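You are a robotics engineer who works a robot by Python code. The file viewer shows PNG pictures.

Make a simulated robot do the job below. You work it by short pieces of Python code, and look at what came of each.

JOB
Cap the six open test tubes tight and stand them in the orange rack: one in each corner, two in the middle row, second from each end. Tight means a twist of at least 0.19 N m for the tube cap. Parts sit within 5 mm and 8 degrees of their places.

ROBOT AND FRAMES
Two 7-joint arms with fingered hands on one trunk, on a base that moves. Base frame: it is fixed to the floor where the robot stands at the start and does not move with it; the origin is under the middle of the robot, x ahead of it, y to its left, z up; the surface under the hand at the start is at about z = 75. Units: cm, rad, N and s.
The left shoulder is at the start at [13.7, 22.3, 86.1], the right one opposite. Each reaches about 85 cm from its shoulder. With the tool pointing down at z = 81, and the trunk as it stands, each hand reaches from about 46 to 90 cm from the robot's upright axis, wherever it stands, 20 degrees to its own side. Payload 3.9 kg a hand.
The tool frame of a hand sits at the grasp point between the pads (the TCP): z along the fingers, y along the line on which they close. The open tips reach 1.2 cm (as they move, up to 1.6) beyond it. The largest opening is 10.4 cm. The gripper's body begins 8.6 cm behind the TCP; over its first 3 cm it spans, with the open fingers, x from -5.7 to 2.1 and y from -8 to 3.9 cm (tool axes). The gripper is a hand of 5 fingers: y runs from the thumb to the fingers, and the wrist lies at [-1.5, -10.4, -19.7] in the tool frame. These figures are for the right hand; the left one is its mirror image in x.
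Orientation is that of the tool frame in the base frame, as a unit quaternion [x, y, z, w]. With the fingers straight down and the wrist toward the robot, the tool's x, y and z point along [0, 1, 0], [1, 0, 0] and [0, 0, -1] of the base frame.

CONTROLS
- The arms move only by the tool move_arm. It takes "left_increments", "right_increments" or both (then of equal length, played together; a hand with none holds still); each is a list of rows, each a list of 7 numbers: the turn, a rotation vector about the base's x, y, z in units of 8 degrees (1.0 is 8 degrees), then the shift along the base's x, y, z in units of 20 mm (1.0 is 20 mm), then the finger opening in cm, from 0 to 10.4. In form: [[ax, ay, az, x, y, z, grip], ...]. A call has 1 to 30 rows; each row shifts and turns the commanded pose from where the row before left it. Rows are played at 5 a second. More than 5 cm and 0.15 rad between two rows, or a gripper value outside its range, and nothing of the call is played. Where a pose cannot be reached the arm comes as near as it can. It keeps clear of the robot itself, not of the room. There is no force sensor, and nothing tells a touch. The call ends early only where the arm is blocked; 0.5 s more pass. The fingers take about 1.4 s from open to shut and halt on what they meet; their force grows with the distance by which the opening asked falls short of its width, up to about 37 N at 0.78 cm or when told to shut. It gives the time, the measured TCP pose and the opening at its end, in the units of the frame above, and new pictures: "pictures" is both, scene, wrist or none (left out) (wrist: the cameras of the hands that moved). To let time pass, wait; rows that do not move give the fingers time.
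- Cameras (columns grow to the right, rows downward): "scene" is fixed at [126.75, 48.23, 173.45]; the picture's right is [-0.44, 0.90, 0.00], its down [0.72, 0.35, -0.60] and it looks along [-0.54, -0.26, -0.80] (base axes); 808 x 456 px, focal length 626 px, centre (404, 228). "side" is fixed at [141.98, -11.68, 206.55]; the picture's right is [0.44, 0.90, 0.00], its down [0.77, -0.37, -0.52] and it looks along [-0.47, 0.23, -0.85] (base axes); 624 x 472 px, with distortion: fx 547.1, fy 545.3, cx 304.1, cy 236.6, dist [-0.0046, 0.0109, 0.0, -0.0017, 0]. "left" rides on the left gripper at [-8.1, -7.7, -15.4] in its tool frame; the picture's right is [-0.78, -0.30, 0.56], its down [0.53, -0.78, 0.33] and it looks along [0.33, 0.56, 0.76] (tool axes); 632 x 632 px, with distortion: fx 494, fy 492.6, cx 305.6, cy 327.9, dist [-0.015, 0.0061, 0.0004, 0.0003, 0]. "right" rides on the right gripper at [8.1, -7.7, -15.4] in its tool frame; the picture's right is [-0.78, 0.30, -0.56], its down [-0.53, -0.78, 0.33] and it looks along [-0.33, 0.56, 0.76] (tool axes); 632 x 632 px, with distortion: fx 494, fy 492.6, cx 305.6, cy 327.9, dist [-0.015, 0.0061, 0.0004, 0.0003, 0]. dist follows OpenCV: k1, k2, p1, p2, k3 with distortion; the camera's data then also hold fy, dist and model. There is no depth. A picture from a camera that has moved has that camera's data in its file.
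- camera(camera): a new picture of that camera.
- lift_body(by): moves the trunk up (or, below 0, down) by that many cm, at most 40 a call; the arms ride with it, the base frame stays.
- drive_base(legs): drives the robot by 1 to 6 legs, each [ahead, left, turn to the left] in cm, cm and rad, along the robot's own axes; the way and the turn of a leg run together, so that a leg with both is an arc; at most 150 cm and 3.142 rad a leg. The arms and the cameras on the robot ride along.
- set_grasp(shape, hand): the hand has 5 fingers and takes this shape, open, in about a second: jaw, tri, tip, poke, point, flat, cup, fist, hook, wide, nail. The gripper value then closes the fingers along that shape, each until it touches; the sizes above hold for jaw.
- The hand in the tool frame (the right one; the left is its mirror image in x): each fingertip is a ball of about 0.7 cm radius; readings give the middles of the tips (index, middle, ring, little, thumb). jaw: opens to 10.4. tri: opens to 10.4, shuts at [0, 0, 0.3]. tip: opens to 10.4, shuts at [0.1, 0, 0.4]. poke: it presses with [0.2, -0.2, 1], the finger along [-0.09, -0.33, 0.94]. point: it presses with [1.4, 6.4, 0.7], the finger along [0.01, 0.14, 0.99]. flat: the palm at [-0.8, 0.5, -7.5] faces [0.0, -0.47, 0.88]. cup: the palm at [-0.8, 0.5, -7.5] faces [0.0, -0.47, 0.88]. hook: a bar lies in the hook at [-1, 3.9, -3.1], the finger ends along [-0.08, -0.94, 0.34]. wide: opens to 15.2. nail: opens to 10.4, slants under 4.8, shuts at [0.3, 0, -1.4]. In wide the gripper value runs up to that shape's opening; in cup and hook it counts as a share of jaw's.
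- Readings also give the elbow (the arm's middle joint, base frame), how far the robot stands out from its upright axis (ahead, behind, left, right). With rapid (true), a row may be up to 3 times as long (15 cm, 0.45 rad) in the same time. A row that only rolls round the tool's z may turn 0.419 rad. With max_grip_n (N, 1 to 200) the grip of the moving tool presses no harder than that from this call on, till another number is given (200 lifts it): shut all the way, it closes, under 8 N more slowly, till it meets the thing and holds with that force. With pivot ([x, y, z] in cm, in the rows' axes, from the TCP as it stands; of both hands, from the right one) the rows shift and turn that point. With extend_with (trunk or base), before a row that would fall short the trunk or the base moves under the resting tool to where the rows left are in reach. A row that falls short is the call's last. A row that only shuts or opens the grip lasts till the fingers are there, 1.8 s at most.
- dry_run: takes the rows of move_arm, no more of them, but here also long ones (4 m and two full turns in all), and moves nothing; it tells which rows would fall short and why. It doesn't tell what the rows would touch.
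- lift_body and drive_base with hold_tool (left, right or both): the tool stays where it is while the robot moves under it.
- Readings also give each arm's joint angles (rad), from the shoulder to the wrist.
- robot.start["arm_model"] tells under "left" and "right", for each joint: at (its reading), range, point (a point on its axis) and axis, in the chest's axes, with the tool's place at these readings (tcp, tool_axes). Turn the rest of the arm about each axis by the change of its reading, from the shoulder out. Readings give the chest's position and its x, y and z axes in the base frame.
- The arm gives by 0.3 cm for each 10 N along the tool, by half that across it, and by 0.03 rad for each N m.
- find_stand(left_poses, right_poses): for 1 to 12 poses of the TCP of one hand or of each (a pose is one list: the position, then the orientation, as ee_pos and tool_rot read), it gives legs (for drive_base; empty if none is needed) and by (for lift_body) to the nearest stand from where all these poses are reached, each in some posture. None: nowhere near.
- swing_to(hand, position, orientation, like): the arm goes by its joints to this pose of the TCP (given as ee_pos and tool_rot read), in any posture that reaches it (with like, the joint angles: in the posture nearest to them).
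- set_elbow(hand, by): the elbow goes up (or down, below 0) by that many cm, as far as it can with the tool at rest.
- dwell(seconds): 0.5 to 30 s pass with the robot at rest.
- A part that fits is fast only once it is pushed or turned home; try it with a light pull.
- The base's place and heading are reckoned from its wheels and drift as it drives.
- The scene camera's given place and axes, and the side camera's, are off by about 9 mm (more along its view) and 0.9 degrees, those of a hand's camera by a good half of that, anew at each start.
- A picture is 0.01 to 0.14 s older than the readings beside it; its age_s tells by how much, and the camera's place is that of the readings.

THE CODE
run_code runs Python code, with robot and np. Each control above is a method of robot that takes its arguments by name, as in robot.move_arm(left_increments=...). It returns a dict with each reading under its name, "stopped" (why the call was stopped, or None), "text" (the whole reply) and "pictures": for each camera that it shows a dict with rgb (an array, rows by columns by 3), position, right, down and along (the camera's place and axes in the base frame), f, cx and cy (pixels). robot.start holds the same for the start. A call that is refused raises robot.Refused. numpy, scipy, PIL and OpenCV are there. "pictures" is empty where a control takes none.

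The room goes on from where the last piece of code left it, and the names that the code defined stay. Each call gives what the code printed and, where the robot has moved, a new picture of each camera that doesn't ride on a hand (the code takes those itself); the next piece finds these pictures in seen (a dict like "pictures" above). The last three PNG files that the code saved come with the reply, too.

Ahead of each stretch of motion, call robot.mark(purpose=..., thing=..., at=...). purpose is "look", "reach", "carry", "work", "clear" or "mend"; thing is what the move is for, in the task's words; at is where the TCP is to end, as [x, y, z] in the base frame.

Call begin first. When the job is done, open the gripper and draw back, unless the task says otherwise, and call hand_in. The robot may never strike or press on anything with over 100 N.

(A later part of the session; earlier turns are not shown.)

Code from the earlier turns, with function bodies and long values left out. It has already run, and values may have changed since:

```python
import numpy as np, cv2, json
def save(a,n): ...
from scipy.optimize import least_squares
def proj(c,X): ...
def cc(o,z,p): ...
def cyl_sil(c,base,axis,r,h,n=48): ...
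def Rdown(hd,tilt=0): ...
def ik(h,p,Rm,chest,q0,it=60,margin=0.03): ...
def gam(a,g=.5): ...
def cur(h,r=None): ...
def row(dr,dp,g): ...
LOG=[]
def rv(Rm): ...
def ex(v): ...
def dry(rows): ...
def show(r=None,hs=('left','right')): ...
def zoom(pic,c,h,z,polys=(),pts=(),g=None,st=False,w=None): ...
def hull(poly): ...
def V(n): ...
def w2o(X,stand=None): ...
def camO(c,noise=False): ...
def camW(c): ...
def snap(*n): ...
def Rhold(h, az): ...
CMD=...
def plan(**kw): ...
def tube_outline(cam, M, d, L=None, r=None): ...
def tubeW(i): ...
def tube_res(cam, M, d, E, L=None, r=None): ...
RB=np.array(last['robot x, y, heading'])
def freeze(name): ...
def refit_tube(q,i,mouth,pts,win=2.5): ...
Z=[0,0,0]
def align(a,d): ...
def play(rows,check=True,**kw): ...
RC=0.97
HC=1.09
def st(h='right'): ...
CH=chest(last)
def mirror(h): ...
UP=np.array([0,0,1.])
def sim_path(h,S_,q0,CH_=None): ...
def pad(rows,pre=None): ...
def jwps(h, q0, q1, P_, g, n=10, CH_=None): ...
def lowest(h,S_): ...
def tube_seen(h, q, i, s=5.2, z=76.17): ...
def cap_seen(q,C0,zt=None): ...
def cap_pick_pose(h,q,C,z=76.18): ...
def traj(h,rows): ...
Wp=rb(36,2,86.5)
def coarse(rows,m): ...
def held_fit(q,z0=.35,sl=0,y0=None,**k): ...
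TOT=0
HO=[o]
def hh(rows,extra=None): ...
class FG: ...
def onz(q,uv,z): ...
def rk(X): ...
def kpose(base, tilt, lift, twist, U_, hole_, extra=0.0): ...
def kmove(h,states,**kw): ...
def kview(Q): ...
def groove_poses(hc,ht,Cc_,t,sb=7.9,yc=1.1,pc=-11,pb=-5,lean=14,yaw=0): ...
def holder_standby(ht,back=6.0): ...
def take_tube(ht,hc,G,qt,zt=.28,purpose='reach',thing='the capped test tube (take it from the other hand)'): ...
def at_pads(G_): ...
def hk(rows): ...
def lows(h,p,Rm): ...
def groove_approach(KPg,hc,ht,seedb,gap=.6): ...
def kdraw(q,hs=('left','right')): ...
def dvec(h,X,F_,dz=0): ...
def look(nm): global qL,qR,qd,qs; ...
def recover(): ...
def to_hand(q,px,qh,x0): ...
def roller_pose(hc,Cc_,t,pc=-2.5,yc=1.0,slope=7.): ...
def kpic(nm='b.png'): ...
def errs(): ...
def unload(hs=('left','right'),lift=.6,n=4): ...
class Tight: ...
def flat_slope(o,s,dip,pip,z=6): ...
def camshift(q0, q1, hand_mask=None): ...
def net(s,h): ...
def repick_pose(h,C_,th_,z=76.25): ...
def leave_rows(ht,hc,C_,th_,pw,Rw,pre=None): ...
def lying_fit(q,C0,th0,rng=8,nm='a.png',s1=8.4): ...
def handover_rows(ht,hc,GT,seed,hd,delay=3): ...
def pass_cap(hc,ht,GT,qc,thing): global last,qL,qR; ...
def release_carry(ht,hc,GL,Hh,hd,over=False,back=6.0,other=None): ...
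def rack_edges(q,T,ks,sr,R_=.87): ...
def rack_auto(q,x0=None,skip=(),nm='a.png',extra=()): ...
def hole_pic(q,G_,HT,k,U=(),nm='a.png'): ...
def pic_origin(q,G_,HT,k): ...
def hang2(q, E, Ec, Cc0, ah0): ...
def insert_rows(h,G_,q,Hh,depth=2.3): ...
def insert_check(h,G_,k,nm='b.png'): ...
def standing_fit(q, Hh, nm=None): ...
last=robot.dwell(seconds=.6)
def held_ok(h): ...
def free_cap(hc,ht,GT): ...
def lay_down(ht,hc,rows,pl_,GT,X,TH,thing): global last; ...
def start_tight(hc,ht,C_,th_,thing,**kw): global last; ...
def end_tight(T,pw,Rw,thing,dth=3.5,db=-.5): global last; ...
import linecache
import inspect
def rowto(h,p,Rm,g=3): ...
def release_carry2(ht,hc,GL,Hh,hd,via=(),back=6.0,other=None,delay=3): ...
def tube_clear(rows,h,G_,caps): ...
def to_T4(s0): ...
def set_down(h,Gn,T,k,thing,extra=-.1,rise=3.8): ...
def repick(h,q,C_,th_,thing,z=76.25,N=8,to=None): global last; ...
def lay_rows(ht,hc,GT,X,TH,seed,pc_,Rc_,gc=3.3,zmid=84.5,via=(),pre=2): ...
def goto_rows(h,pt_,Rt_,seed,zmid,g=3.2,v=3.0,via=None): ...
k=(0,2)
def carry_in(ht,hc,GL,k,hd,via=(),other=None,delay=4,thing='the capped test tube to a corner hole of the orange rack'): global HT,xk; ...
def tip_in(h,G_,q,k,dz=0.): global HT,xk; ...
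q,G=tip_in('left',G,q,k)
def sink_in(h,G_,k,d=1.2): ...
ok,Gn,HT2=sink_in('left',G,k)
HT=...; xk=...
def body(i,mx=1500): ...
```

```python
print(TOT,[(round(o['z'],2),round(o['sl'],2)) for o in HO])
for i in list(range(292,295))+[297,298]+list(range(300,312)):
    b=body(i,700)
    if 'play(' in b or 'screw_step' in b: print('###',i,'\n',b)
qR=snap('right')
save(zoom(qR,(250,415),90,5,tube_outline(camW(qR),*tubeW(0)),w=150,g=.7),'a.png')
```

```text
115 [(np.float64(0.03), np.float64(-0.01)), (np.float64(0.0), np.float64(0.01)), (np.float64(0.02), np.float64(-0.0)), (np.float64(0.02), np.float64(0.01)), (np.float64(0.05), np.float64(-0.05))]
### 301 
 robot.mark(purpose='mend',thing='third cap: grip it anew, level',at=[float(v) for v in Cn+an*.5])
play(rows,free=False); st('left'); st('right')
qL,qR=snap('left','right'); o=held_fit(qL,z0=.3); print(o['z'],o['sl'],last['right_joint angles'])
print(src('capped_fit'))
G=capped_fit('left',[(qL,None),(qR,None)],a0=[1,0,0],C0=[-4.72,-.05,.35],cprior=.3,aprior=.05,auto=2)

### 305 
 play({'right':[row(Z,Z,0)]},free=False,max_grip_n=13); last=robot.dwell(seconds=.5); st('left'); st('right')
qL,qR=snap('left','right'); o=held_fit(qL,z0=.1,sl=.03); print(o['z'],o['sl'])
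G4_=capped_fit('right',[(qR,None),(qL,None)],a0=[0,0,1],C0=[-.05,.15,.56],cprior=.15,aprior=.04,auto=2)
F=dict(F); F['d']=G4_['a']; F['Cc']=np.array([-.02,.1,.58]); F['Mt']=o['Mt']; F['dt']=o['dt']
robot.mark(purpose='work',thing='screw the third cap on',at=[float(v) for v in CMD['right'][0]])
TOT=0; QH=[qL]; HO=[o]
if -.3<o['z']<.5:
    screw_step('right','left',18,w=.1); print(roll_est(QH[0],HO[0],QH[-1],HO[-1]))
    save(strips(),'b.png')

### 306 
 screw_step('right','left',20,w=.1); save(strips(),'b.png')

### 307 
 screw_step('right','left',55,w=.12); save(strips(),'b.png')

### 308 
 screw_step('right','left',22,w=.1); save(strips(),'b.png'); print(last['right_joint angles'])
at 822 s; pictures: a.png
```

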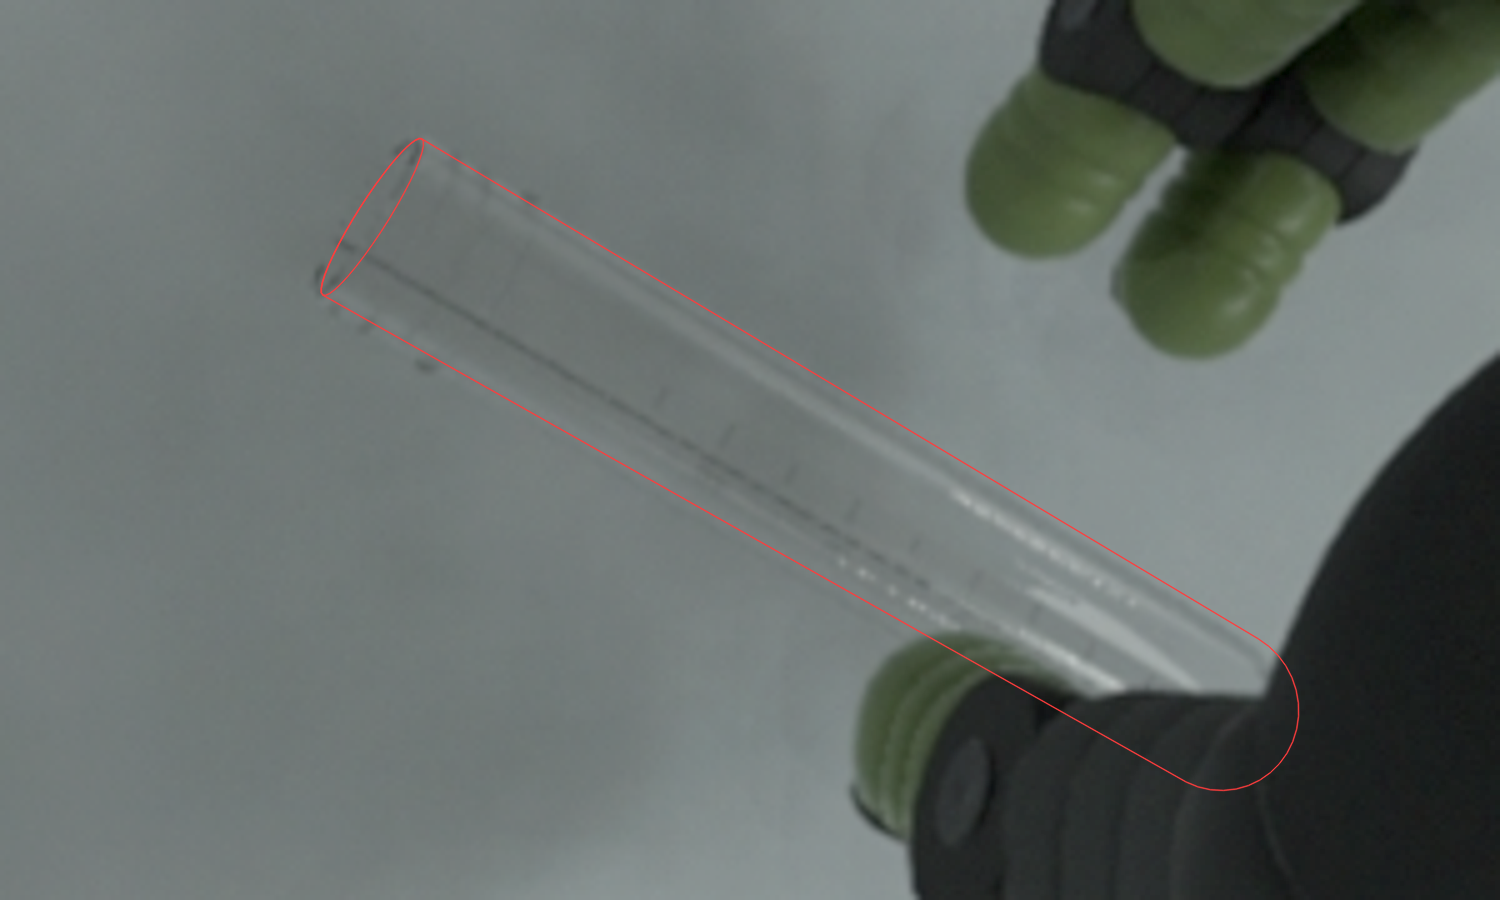

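```python
for i in list(range(196,216)):
    b=body(i,800)
    if 'play(' in b or 'screw' in b: print('###',i,'\n',b)
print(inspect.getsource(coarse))
for l in LOG:
    pass
print([ (round(l['time']),np.round(l['left_joint angles'],2).tolist()) for l in LOG if 'left_joint angles' in l and l['left_ee_pos'][2]>91 and abs(l['left_ee_pos'][0]-63.8)<1.5 and l['time']<420][::2] if 'left_ee_pos' in LOG[0] else LOG[0].keys())
```

```text
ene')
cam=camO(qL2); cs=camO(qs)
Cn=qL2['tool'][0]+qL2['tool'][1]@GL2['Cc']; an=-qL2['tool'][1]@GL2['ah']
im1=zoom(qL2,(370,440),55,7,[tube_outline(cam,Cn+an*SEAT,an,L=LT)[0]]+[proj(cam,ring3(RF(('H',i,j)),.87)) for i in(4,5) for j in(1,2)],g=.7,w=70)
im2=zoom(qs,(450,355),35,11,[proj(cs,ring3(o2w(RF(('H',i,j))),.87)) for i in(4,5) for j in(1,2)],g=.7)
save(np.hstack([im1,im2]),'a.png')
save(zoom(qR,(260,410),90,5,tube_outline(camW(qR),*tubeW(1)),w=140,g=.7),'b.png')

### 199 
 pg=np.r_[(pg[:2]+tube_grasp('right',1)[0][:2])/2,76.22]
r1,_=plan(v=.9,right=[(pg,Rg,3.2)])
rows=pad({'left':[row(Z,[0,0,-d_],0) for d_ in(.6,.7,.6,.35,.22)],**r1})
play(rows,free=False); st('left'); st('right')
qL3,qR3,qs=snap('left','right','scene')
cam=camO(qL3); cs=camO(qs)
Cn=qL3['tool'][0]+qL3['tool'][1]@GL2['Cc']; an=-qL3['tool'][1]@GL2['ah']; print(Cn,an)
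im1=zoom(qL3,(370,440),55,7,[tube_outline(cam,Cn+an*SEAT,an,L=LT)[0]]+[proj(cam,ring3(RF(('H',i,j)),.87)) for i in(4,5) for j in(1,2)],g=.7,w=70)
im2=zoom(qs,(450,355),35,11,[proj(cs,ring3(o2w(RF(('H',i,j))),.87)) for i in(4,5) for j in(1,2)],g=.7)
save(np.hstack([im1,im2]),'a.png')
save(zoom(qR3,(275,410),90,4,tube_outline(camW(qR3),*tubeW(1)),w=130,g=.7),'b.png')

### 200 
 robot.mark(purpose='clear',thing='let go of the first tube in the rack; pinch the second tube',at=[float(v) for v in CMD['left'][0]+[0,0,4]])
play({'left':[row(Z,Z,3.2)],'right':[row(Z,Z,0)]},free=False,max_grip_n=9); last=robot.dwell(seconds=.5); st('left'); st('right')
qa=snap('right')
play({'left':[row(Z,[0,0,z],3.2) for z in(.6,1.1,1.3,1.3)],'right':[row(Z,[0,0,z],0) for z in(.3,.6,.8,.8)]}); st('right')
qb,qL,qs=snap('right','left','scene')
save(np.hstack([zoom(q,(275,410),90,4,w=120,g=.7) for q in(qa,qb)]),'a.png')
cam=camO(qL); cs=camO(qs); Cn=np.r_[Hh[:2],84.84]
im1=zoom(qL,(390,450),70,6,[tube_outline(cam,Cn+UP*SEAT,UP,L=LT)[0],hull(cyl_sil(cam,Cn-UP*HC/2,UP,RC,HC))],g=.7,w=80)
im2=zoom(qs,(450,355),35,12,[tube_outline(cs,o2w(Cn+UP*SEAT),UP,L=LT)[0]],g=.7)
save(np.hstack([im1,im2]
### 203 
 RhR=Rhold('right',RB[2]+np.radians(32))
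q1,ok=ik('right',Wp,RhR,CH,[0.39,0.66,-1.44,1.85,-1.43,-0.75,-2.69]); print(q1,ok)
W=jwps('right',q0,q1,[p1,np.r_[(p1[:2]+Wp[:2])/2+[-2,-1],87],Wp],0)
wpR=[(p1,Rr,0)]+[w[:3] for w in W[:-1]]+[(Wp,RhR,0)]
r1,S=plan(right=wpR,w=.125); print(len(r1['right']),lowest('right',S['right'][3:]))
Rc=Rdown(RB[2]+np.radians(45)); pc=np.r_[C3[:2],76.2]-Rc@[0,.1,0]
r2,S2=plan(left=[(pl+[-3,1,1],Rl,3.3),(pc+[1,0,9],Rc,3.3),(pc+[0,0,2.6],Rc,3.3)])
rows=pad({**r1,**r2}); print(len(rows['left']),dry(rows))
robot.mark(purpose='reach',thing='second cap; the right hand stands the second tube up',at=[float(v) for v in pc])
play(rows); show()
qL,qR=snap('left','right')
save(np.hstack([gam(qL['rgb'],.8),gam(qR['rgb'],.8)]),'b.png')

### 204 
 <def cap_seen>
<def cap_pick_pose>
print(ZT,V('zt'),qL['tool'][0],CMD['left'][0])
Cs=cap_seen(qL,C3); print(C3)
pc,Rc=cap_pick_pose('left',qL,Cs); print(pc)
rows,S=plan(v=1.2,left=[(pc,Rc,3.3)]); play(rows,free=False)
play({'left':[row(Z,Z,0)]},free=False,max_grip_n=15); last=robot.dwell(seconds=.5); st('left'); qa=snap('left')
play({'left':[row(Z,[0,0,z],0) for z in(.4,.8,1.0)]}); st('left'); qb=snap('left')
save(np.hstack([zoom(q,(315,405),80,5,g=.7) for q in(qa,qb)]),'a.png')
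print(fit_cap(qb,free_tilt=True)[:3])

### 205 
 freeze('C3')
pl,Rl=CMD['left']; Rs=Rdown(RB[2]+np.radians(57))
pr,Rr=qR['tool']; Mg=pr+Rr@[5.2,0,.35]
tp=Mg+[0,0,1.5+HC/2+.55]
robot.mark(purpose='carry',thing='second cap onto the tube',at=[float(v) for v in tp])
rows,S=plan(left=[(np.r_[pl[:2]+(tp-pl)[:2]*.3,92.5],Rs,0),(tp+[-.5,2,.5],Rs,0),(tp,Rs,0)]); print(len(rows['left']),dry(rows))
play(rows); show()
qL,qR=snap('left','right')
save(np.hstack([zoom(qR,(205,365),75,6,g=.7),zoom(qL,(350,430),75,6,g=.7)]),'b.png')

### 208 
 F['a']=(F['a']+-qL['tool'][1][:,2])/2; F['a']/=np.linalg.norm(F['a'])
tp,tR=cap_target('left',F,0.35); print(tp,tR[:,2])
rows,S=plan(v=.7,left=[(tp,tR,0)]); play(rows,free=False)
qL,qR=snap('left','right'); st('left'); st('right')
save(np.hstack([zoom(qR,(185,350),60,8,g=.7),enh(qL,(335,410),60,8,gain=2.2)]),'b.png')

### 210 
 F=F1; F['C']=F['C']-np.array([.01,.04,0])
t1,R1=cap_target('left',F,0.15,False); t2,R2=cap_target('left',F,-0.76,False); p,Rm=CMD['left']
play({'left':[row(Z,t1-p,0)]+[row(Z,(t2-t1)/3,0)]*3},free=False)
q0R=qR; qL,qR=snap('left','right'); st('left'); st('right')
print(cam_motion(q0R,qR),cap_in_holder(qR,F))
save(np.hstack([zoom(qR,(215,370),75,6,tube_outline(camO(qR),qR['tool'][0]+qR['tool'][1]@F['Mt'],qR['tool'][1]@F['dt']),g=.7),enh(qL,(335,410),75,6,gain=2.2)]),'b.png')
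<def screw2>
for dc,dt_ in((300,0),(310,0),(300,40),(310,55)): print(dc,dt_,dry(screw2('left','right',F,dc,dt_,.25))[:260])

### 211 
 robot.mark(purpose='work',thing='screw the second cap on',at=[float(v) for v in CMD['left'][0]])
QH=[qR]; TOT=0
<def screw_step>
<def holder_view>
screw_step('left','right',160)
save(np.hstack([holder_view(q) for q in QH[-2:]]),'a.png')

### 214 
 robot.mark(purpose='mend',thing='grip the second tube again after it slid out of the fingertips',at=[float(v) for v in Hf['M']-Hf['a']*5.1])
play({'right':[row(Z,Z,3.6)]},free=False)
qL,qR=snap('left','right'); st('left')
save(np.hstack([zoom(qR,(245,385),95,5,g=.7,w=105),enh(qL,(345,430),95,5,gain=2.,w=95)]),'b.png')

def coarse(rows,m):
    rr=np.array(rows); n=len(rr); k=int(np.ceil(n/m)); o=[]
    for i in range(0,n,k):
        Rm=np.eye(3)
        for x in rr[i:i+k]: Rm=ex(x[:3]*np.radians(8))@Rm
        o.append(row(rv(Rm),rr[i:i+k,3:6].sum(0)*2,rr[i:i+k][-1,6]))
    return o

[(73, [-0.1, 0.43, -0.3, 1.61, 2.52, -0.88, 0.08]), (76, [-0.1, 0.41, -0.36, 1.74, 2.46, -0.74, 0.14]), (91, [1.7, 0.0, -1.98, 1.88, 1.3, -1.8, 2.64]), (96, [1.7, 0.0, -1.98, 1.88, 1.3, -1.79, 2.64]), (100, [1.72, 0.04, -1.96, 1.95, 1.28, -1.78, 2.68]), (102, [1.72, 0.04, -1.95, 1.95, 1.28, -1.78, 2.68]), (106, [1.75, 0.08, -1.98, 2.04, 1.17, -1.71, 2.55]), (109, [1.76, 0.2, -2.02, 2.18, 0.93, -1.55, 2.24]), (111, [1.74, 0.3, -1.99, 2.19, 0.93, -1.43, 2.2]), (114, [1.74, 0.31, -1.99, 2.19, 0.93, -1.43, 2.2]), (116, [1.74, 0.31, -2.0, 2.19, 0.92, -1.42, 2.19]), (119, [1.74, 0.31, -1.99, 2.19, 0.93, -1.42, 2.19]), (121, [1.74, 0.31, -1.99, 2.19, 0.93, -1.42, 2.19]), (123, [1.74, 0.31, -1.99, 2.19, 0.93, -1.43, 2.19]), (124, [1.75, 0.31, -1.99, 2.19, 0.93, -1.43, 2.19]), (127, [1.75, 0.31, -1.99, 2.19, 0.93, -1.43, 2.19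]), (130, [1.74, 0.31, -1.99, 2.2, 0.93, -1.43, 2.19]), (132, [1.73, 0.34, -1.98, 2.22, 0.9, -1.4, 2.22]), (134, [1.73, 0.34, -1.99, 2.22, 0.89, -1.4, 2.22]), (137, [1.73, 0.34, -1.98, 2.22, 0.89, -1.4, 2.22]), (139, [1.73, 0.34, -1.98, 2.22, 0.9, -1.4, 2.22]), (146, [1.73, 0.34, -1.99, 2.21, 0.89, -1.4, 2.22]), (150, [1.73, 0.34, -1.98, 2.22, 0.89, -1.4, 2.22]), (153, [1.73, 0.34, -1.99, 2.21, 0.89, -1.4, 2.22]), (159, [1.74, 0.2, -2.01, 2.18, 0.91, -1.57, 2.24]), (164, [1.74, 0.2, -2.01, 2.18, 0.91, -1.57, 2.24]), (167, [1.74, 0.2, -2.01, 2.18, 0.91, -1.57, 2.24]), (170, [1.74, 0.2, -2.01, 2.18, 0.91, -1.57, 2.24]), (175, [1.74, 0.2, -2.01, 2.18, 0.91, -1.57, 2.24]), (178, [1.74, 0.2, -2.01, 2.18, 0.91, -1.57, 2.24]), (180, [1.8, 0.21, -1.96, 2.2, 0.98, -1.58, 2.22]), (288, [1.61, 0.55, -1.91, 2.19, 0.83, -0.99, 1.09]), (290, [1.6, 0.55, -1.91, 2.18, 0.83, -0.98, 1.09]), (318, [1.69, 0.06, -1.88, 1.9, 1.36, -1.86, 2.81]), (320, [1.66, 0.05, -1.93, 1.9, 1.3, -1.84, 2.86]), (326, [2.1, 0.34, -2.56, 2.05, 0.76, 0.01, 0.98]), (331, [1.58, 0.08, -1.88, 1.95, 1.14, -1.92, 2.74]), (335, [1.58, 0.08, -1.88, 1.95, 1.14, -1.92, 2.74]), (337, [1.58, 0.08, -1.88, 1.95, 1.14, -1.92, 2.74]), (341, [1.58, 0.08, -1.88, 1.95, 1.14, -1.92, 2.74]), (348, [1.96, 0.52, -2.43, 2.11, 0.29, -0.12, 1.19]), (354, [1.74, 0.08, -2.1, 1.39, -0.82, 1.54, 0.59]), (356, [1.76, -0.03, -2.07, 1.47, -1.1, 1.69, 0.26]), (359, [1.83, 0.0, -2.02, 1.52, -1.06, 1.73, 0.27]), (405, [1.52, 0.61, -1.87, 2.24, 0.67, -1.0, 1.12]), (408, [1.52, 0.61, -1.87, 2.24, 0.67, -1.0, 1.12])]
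at 822 s; pictures: none, as the robot has not moved
```

```python
o_=(100,325)
E=refit_tube(qR,0,cc(o_,5,(368,214)),[cc(o_,5,p) for p in[(600,243),(800,362),(1000,480),(500,402),(700,516),(850,600)]],win=1.5)
pg,Rg,X=tube_seen('right',qR,0); pg[2]=76.2; print(pg,X,qR['tool'][0],CMD['right'][0])
save(zoom(qR,(250,415),90,5,tube_outline(camW(qR),*tubeW(0)),E[:,:2] if len(E) else [],w=150,g=.7),'a.png')
C5=w2o(np.r_[V('C5')[:2],75.6]); print(C5)
pl,Rl=CMD['left']
for hd in (45,57):
    Rc=Rdown(RB[2]+np.radians(hd)); pc=np.r_[C5[:2],76.2]-Rc@[0,.1,0]
    r2,S2=plan(left=[(np.array([82,38,90.]),ex(rv(Rc@Rl.T)*.3)@Rl,3.3),(pc+[1,-3,8],Rc,3.3),(pc+[0,0,2.6],Rc,3.3)])
    print(hd,len(r2['left']),dry(r2),np.round(sim_path('left',S2['left'],last['left_joint angles'])[-1],2))
    for hs in (57,65,72):
        Rs=Rdown(RB[2]+np.radians(hs)); tp=Wp+UP*5.6
        r3,S3=plan(start={'left':(pc+[0,0,2.6],Rc)},left=[(tp+[0,10,2],Rs,0),(tp,Rs,0)])
        t=robot.dry_run(left_increments=coarse(r2['left'],6)+coarse(r3['left'],5)+[row(-UP*np.radians(20),Z,0)]*19)['text']
        print('  ',hs,len(coarse(r2['left'],6)+coarse(r3['left'],5)),t[:330].replace('\n',' | '))
```

```text
T0 [81.78  2.15 -2.97] +- [0.11 0.12 0.  ]
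[81.98  2.34 76.2 ] [81.98  2.31 75.87] [82.01  2.34 78.58] [82.02  2.37 78.51]
[67.18 75.84 75.6 ]
45 19 every row is in reach [ 1.46  0.96 -2.19  1.16  0.94 -0.65  1.57  1.  ]
   57 10 every row is in reach | left fingertips at the last pose, as now bent (base frame): [[66.0, 22.6, 91.8], [64.6, 23.7, 91.8], [61.5, 22.3, 97.8], [60.5, 22.8, 98.4], [62.4, 19.4, 91.9]]
   65 10 left hand would fall short: row 18, 27, 28, 29 (row 18: joint 3 at its end (1 is at the shoulder); short by 0.0 cm and 0.279 rad; another posture of the arm reaches the last pose; with extend_with the robot looks for a place from which the rows are in reach) | left fingertips at the last pose, as now bent (base frame): [[65.8, 22.
   72 10 left hand would fall short: row 18, 27, 28, 29 (row 18: joint 3 at its end (1 is at the shoulder); short by 0.0 cm and 0.175 rad; another posture of the arm reaches the last pose; with extend_with the robot looks for a place from which the rows are in reach) | left fingertips at the last pose, as now bent (base frame): [[65.6, 23.
57 19 every row is in reach [ 1.46  0.91 -2.19  1.13  0.98 -0.8   1.73  1.  ]
   57 10 every row is in reach | left fingertips at the last pose, as now bent (base frame): [[66.0, 22.6, 91.8], [64.6, 23.7, 91.8], [61.5, 22.3, 97.8], [60.5, 22.9, 98.4], [62.4, 19.4, 91.9]]
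   65 10 left hand would fall short: row 18, 27, 28, 29 (row 18: joint 3 at its end (1 is at the shoulder); short by 0.0 cm and 0.279 rad; another posture of the arm reaches the last pose; with extend_with the robot looks for a place from which the rows are in reach) | left fingertips at the last pose, as now bent (base frame): [[65.8, 22.
   72 10 left hand would fall short: row 18, 27, 28, 29 (row 18: joint 3 at its end (1 is at the shoulder); short by 0.0 cm and 0.175 rad; another posture of the arm reaches the last pose; with extend_with the robot looks for a place from which the rows are in reach) | left fingertips at the last pose, as now bent (base frame): [[65.6, 23.
at 822 s; pictures: scene, side, a.png
```

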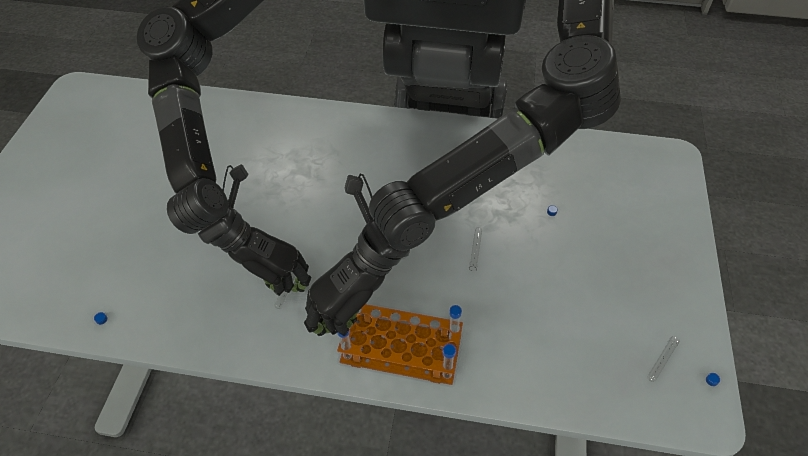

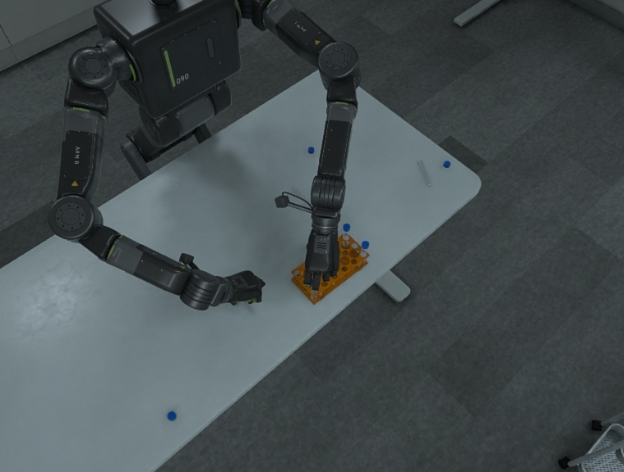

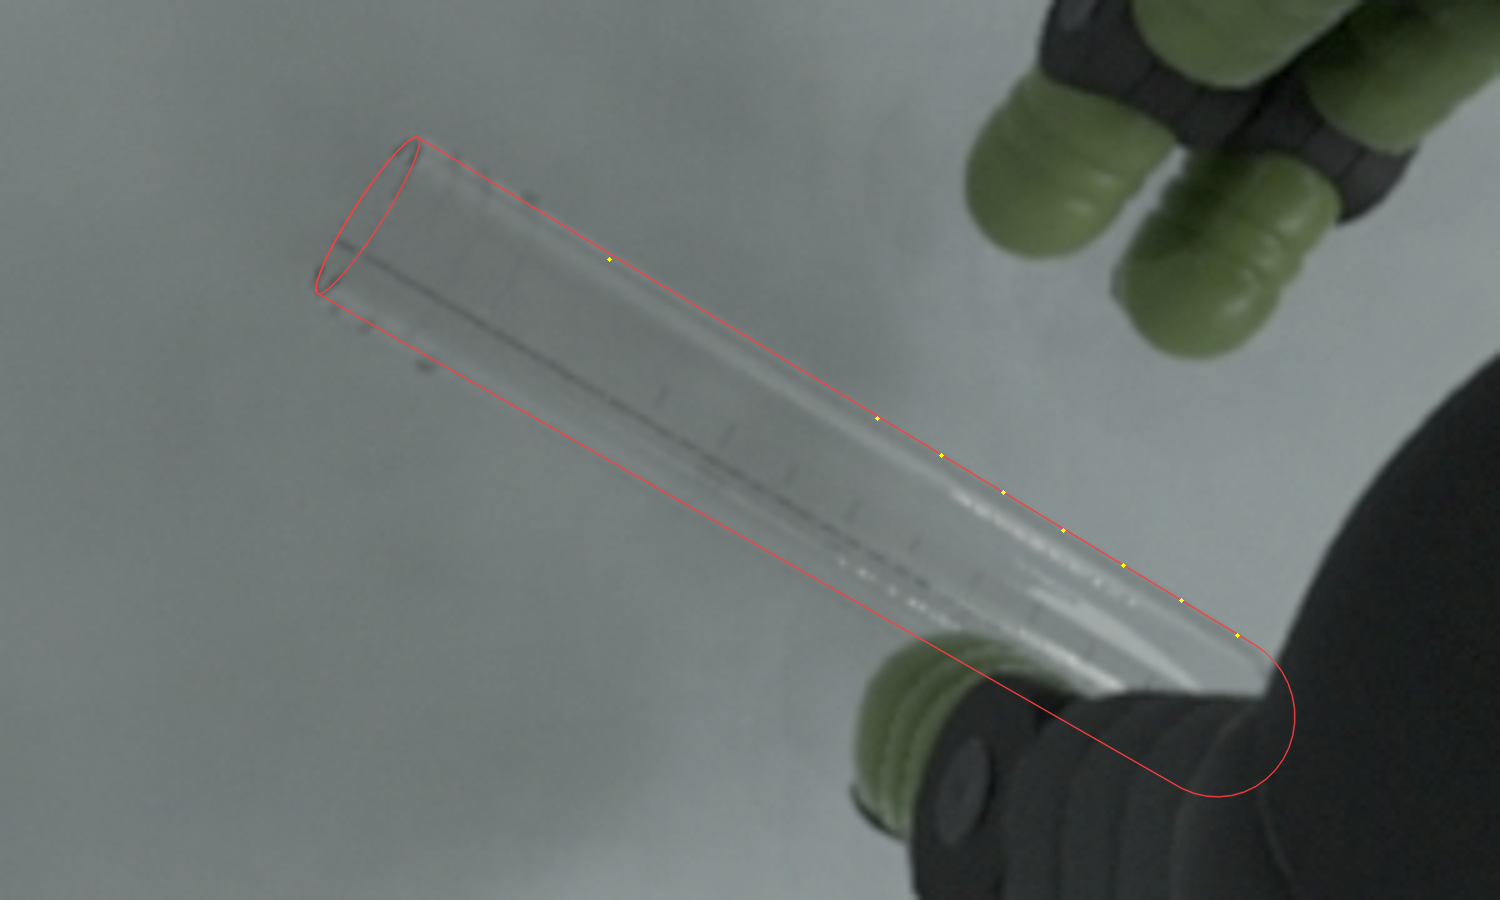

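```python
Rc=Rdown(RB[2]+np.radians(50)); pc=np.r_[C5[:2],76.2]-Rc@[0,.1,0]
r2,S2=plan(left=[(np.array([82,38,90.]),ex(rv(Rc@Rl.T)*.3)@Rl,3.3),(pc+[1,-3,8],Rc,3.3),(pc+[0,0,2.6],Rc,3.3)])
pg[:2]+=Rg[:2,1]*.05
r1,S1=plan(v=1.0,right=[(pg,Rg,3.2)])
rows=pad({**r1,**r2},{'right':len(r2['left'])-len(r1['right'])})
robot.mark(purpose='reach',thing='fourth test tube (right hand) and its cap (left hand)',at=[float(v) for v in pg])
play(rows,free=False); show()
play({'right':[row(Z,Z,0)]},free=False,max_grip_n=9); last=robot.dwell(seconds=.6); st('right')
qa,qL=snap('right','left'); oa=held_fit(qa,z0=.4); print(oa['z'],oa['sl'])
Cs=cap_seen(qL,C5)
save(np.hstack([oa['im'],zoom(qL,proj(camO(qL),Cs)[0],80,4,[hull(cyl_sil(camO(qL),Cs-UP*HC/2,UP,RC,HC))],g=.7)]),'a.png')
```

```text
right err [0.02 0.02 0.11] [0.01 0.   0.01]
   left err [0.09 0.06 0.08] [-0.  0.  0.]
t 827.0 stopped None chest [27.28, 9.89, 121.31]
left [67.22 75.81 78.88] x [-0.9   0.43  0.  ] z [-0. -0. -1.] hd 64.8 w 3.24 
   q [1.421, 0.958, -2.112, 1.161, 0.918, -0.747, 1.628] elb [37.25, 62.46, 116.93] 
   tips [[-0.84, 2.33, 0.4], [0.92, 2.29, 0.41], [2.45, -0.62, -5.58], [3.65, -0.89, -6.18], [-0.02, -2.47, 0.28]]
right [81.99  2.41 76.31] x [-0.98 -0.18  0.  ] z [-0.    0.01 -1.  ] hd 100.2 w 3.16 
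   q [0.969, 0.731, -1.326, 1.175, -1.248, 0.983, 1.791] elb [62.68, -24.93, 106.63] 
   tips [[0.75, 2.27, 0.5], [-0.88, 2.36, 0.37], [-2.6, -0.77, -5.5], [-3.71, -0.71, -6.27], [-0.01, -2.33, 0.27]]
   right err [ 0.05 -0.16  0.15] [0.01 0.   0.01]
   right w 0.94 I [0.92, 1.1, 0.39] M [-0.93, 1.09, 0.45] T [0.03, -1.46, 0.37]
-0.12599441042221052 0.03279805672236018
cap [67.23 75.98 75.59  0.  ] cost 2.6/78
at 829 s; pictures: scene, side, a.png
```

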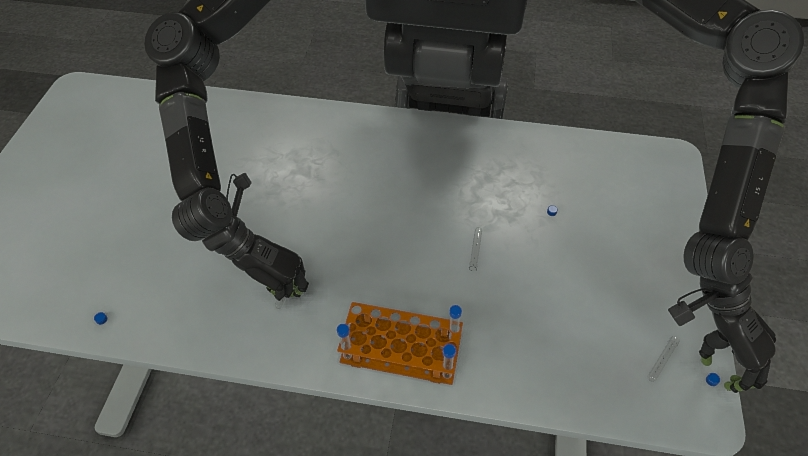

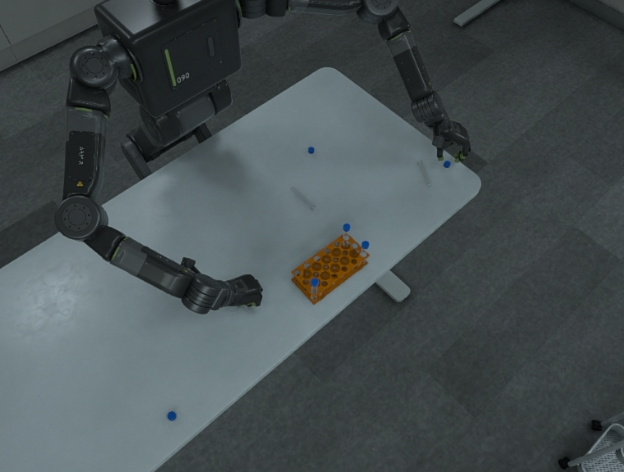

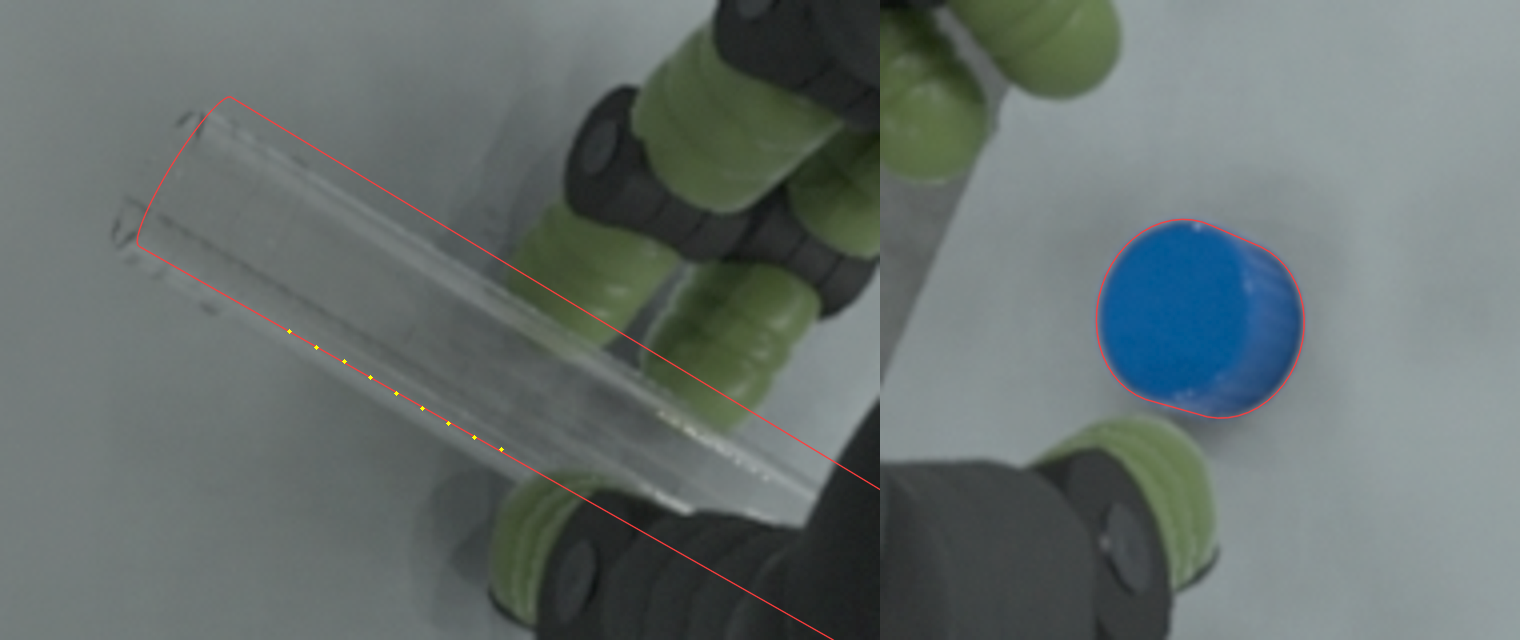

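```python
pc,Rc=cap_pick_pose('left',qL,Cs); r2,S=plan(v=1.0,left=[(pc,Rc,3.3)])
robot.mark(purpose='reach',thing='fourth cap; the right hand lifts the fourth test tube',at=[float(v) for v in pc])
play(pad({**r2,'right':[row(Z,[0,0,z_],0) for z_ in(.3,.6,.8,.8)]}),free=False); st('right'); print(held_ok('right'))
play({'left':[row(Z,Z,0)]},free=False,max_grip_n=15); last=robot.dwell(seconds=.5); st('left'); st('right')
qR,qL=snap('right','left'); freeze('T0'); freeze('C5')
save(np.hstack([zoom(qR,(250,395),80,5,w=110,g=.7),zoom(qL,(315,405),80,5,g=.7)]),'a.png')
```

```text
left err [0.1 0.1 0.1] [-0.  0.  0.]
   right err [0.1  0.13 0.03] [0.01 0.   0.01]
   right w 0.94 I [0.92, 1.1, 0.39] M [-0.93, 1.09, 0.45] T [0.03, -1.46, 0.37]
pad gap 2.56
True
   left err [0.12 0.05 0.12] [-0.  0.  0.]
   left w 1.3 I [-0.93, 1.12, 0.36] M [0.93, 1.22, 0.44] T [0.06, -1.57, 0.34]
   right w 0.94 I [0.92, 1.1, 0.39] M [-0.93, 1.09, 0.45] T [0.03, -1.46, 0.37]
at 832 s; pictures: scene, side, a.png
```

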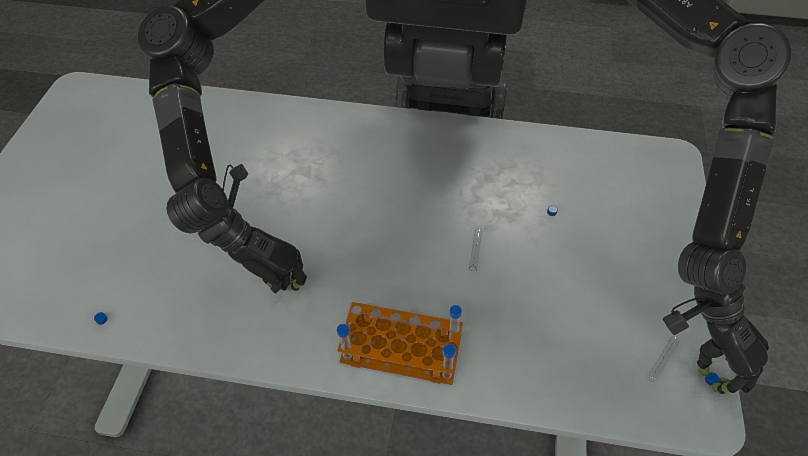

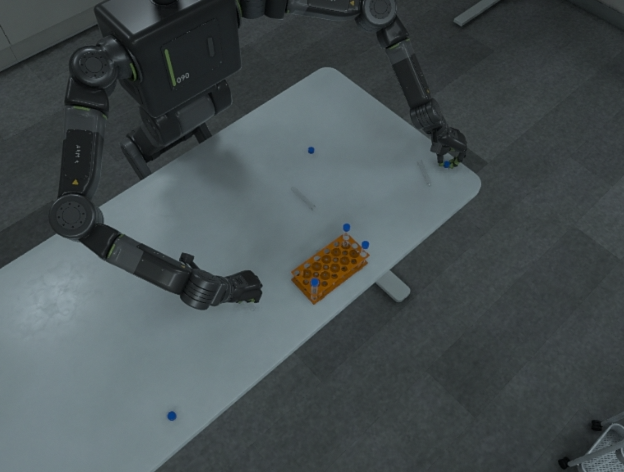

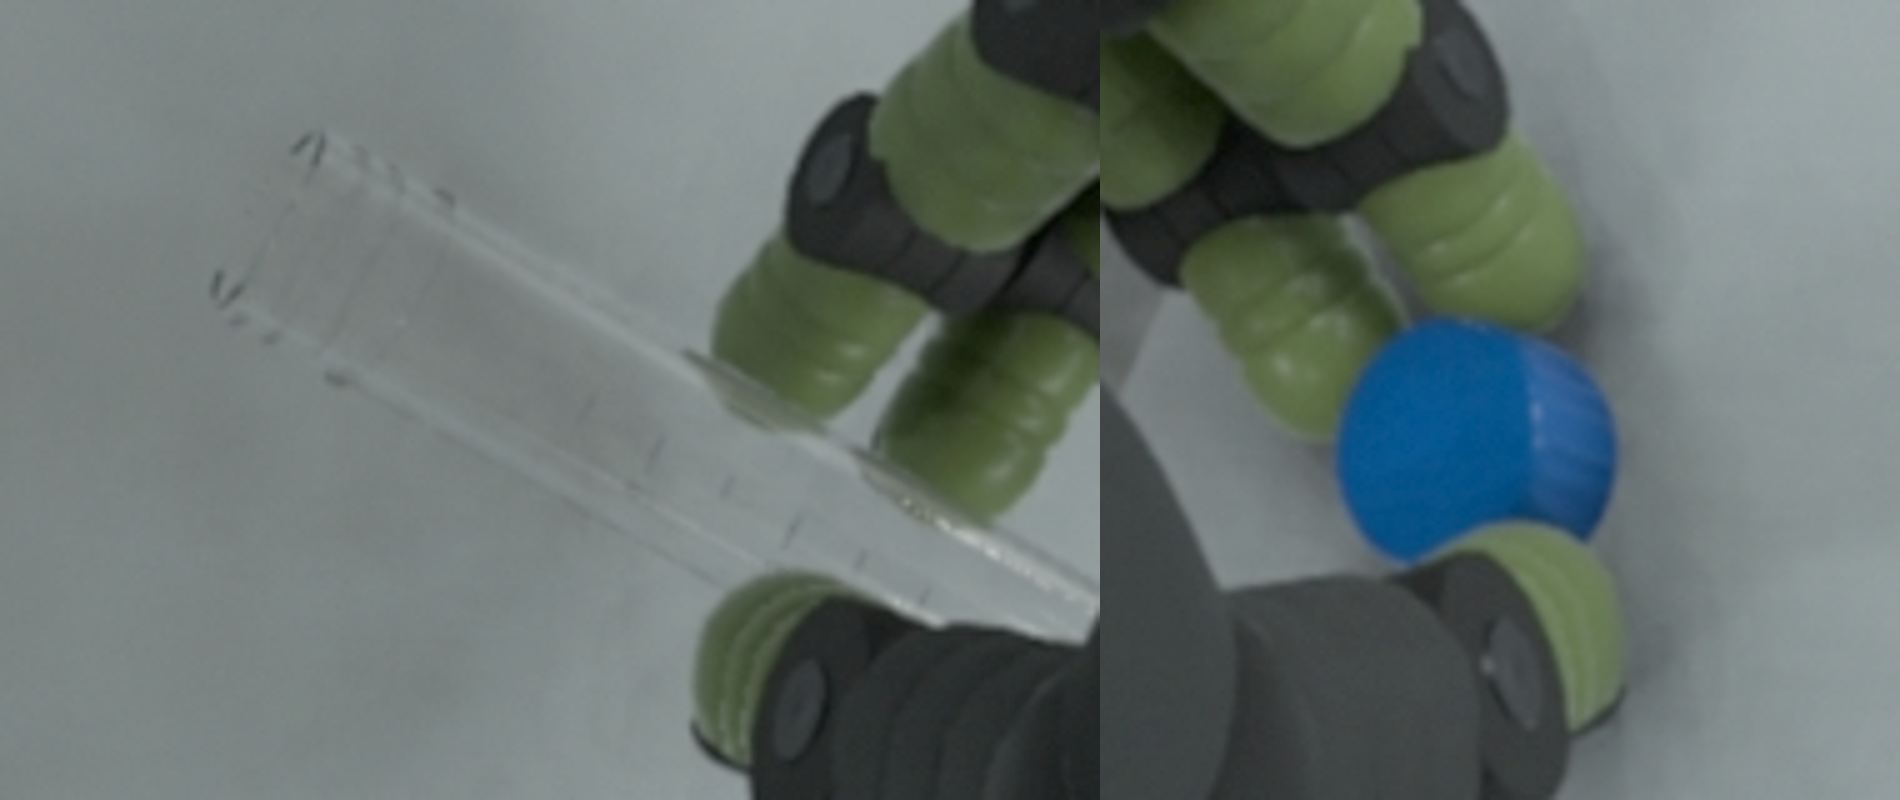

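```python
R_=lambda p:cc((140,315),5,p)
def open_fit(q,m,E,y0=None):
    h=q['name']; p,Rm=q['tool']; cam=camO(q); sx=mirror(h)[0]; t=np.array(q['state'][h+'_fingertips']); y0=((t[0,1]+t[1,1])/2+t[4,1])/2 if y0 is None else y0
    def un(x): d=np.array([sx,x[3],x[1]]); d/=np.linalg.norm(d); return p+Rm@(np.array([0,y0+x[4],x[0]])+d*x[2]),Rm@d
    s=least_squares(lambda x:np.r_[tube_res(cam,*un(x),np.array(E),r=.76)/.7,(proj(cam,un(x)[0])[0]-m)/.6,x[1]/.05,(x[2]-5.2)/.25,x[3]/.02,x[4]/.05],[.4,0,5.2,0,0])
    M,d=un(s.x); print('z %.2f slope %.2f xm %.2f yslope %.3f dy %.2f'%tuple(s.x),'cost %.1f'%s.cost); return dict(z=s.x[0],sl=s.x[1],M=M,d=d,Mt=Rm.T@(M-p),dt=Rm.T@d)
oT=open_fit(qR,R_((268,217)),[R_(p) for p in[(520,240),(620,298),(400,408),(600,520),(700,578)]]); print(oT['Mt'],oT['dt'])
Rh_=Rhold('right',RB[2]+np.radians(36)); Rh_=align(Rh_@oT['dt'],UP*1.)@Rh_
p,Rm=CMD['right']; q0=np.array(last['right_joint angles']); q1,ok=ik('right',Wp,Rh_,CH,[-.07,.48,-.7,1.82,-.07,.1,1.92],it=100); print(np.round(q1,2),ok)
W=jwps('right',q0,q1,[p,np.r_[p[:2]+[-3,.3],82.5],np.array([69.5,9,86.5]),Wp],0,n=12)
r1,S1=plan(v=2.6,w=.12,right=[w[:3] for w in W[:-1]]+[(Wp,Rh_,0)])
pl,Rl=CMD['left']; Rs=Rdown(RB[2]+np.radians(57)); tp=Wp+Rh_@oT['Mt']+UP*(1.5+HC/2+.65)
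r2,S2=plan(v=3.2,left=[(pl+UP*3,Rl,0),(np.r_[pl[:2]*.6+tp[:2]*.4,92.5],Rs,0),(tp+[-.2,3,.6],Rs,0),(tp,Rs,0)])
r2['left']=[row(Z,[0,0,.4],0)]+r2['left']; r2['left'][1][5]-=.2
rows=pad({**r1,**r2},{'left':max(0,len(r1['right'])+2-len(r2['left']))}); print(len(r1['right']),len(r2['left']),dry(rows),hh(rows,('right',oT['Mt'],-oT['dt'])),lowest('right',S1['right'][2:]))
print(np.round([(p_+R_2@(oT['Mt']-oT['dt']*9.8)) for p_,R_2 in traj('right',rows)][::2],1).tolist())
print(np.round(sim_path('left',S2['left'],last['left_joint angles'])[-1],2),np.round(sim_path('right',S1['right'],q0)[-1],2))
```

```text
z 0.35 slope 0.02 xm 5.17 yslope -0.012 dy -0.01 cost 1.1
[ 5.17 -0.26  0.47] [ 1.   -0.01  0.02]
[-0.23  0.29 -0.55  1.83 -0.12  0.11  1.82] True
22 22 every row is in reach [56.3 56.3 56.4 56.  55.2 53.1 49.9 46.9 44.  41.2 38.5 36.1 33.8 30.8 27.6 24.4 20.8 17.1 13.4  9.7  6.4  3.4  1.3  1.2  1.6] 79.29467776765755
[[86.5, 3.0, 78.4], [84.8, 3.0, 80.6], [82.1, 3.6, 82.6], [79.0, 5.2, 83.4], [75.9, 6.8, 83.9], [73.4, 8.6, 84.0], [71.6, 10.6, 83.4], [70.0, 12.8, 82.8], [68.3, 15.1, 82.4], [66.5, 17.6, 82.0], [64.7, 20.2, 81.9], [63.7, 21.7, 81.9], [63.7, 21.7, 81.9]]
[ 1.58  0.09 -1.79  1.9   1.28 -1.98  2.78  1.  ] [-0.23  0.29 -0.56  1.83 -0.06  0.11  1.76  1.  ]
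at 832 s; pictures: scene, side
```

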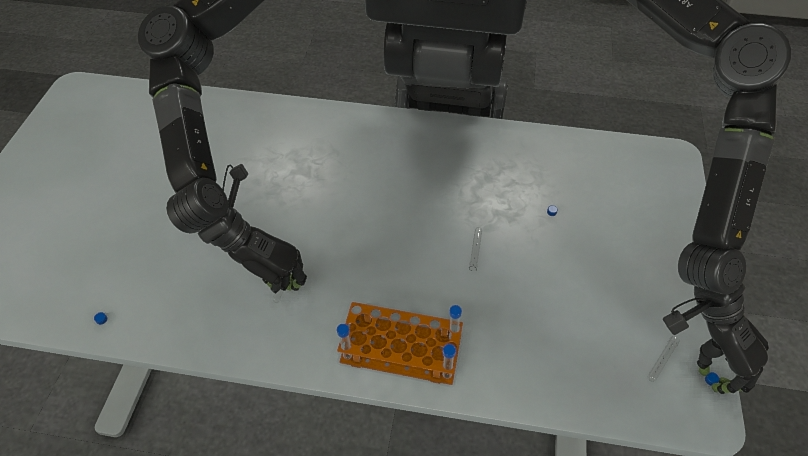

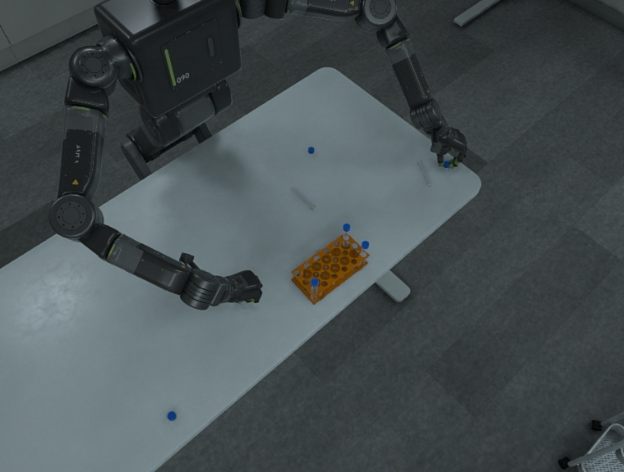

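```python
robot.mark(purpose='carry',thing='fourth test tube upright, and its cap above its mouth',at=[float(v) for v in tp])
play(rows); show(); print(held_ok('right'))
qL,qR=snap('left','right')
Mw=qR['tool'][0]+qR['tool'][1]@oT['Mt']; dw=qR['tool'][1]@oT['dt']
print(proj(camO(qR),Mw),proj(camO(qL),Mw))
save(zoom(qR,(185,350),75,7,g=.7,w=125),'a.png')
save(zoom(qL,(375,440),55,10,g=.7,w=85),'b.png')
```

```text
right err [ 0.05 -0.03 -0.1 ] [-0. -0.  0.]
   left err [0.12 0.22 0.17] [ 0.  0. -0.]
t 837.8 stopped None chest [27.12, 9.63, 121.31]
left [63.79 21.89 94.55] x [-0.95  0.31  0.  ] z [-0.  0. -1.] hd 71.7 w 1.15 
   q [1.738, 0.044, -1.932, 1.895, 1.403, -1.801, 2.819] elb [56.57, 40.33, 125.68] 
   tips [[-0.79, 1.08, 0.35], [1.02, 1.2, 0.33], [2.53, -0.39, -6.54], [3.62, -0.58, -7.03], [0.15, -1.52, 0.27]]
right [63.9  21.28 86.4 ] x [ 0.01 -0.02  1.  ] z [0.04 1.   0.02] hd -2.1 w 0.96 
   q [-0.225, 0.304, -0.564, 1.824, -0.01, 0.122, 1.719] elb [33.18, -20.97, 90.02] 
   tips [[0.89, 0.97, 0.32], [-0.93, 1.09, 0.45], [-2.48, -0.42, -6.47], [-3.68, -0.63, -7.07], [0.15, -1.34, 0.35]]
pad gap 2.37
True
[[193.8  358.04]] [[341.79 432.24]]
at 838 s; pictures: scene, side, a.png, b.png
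```

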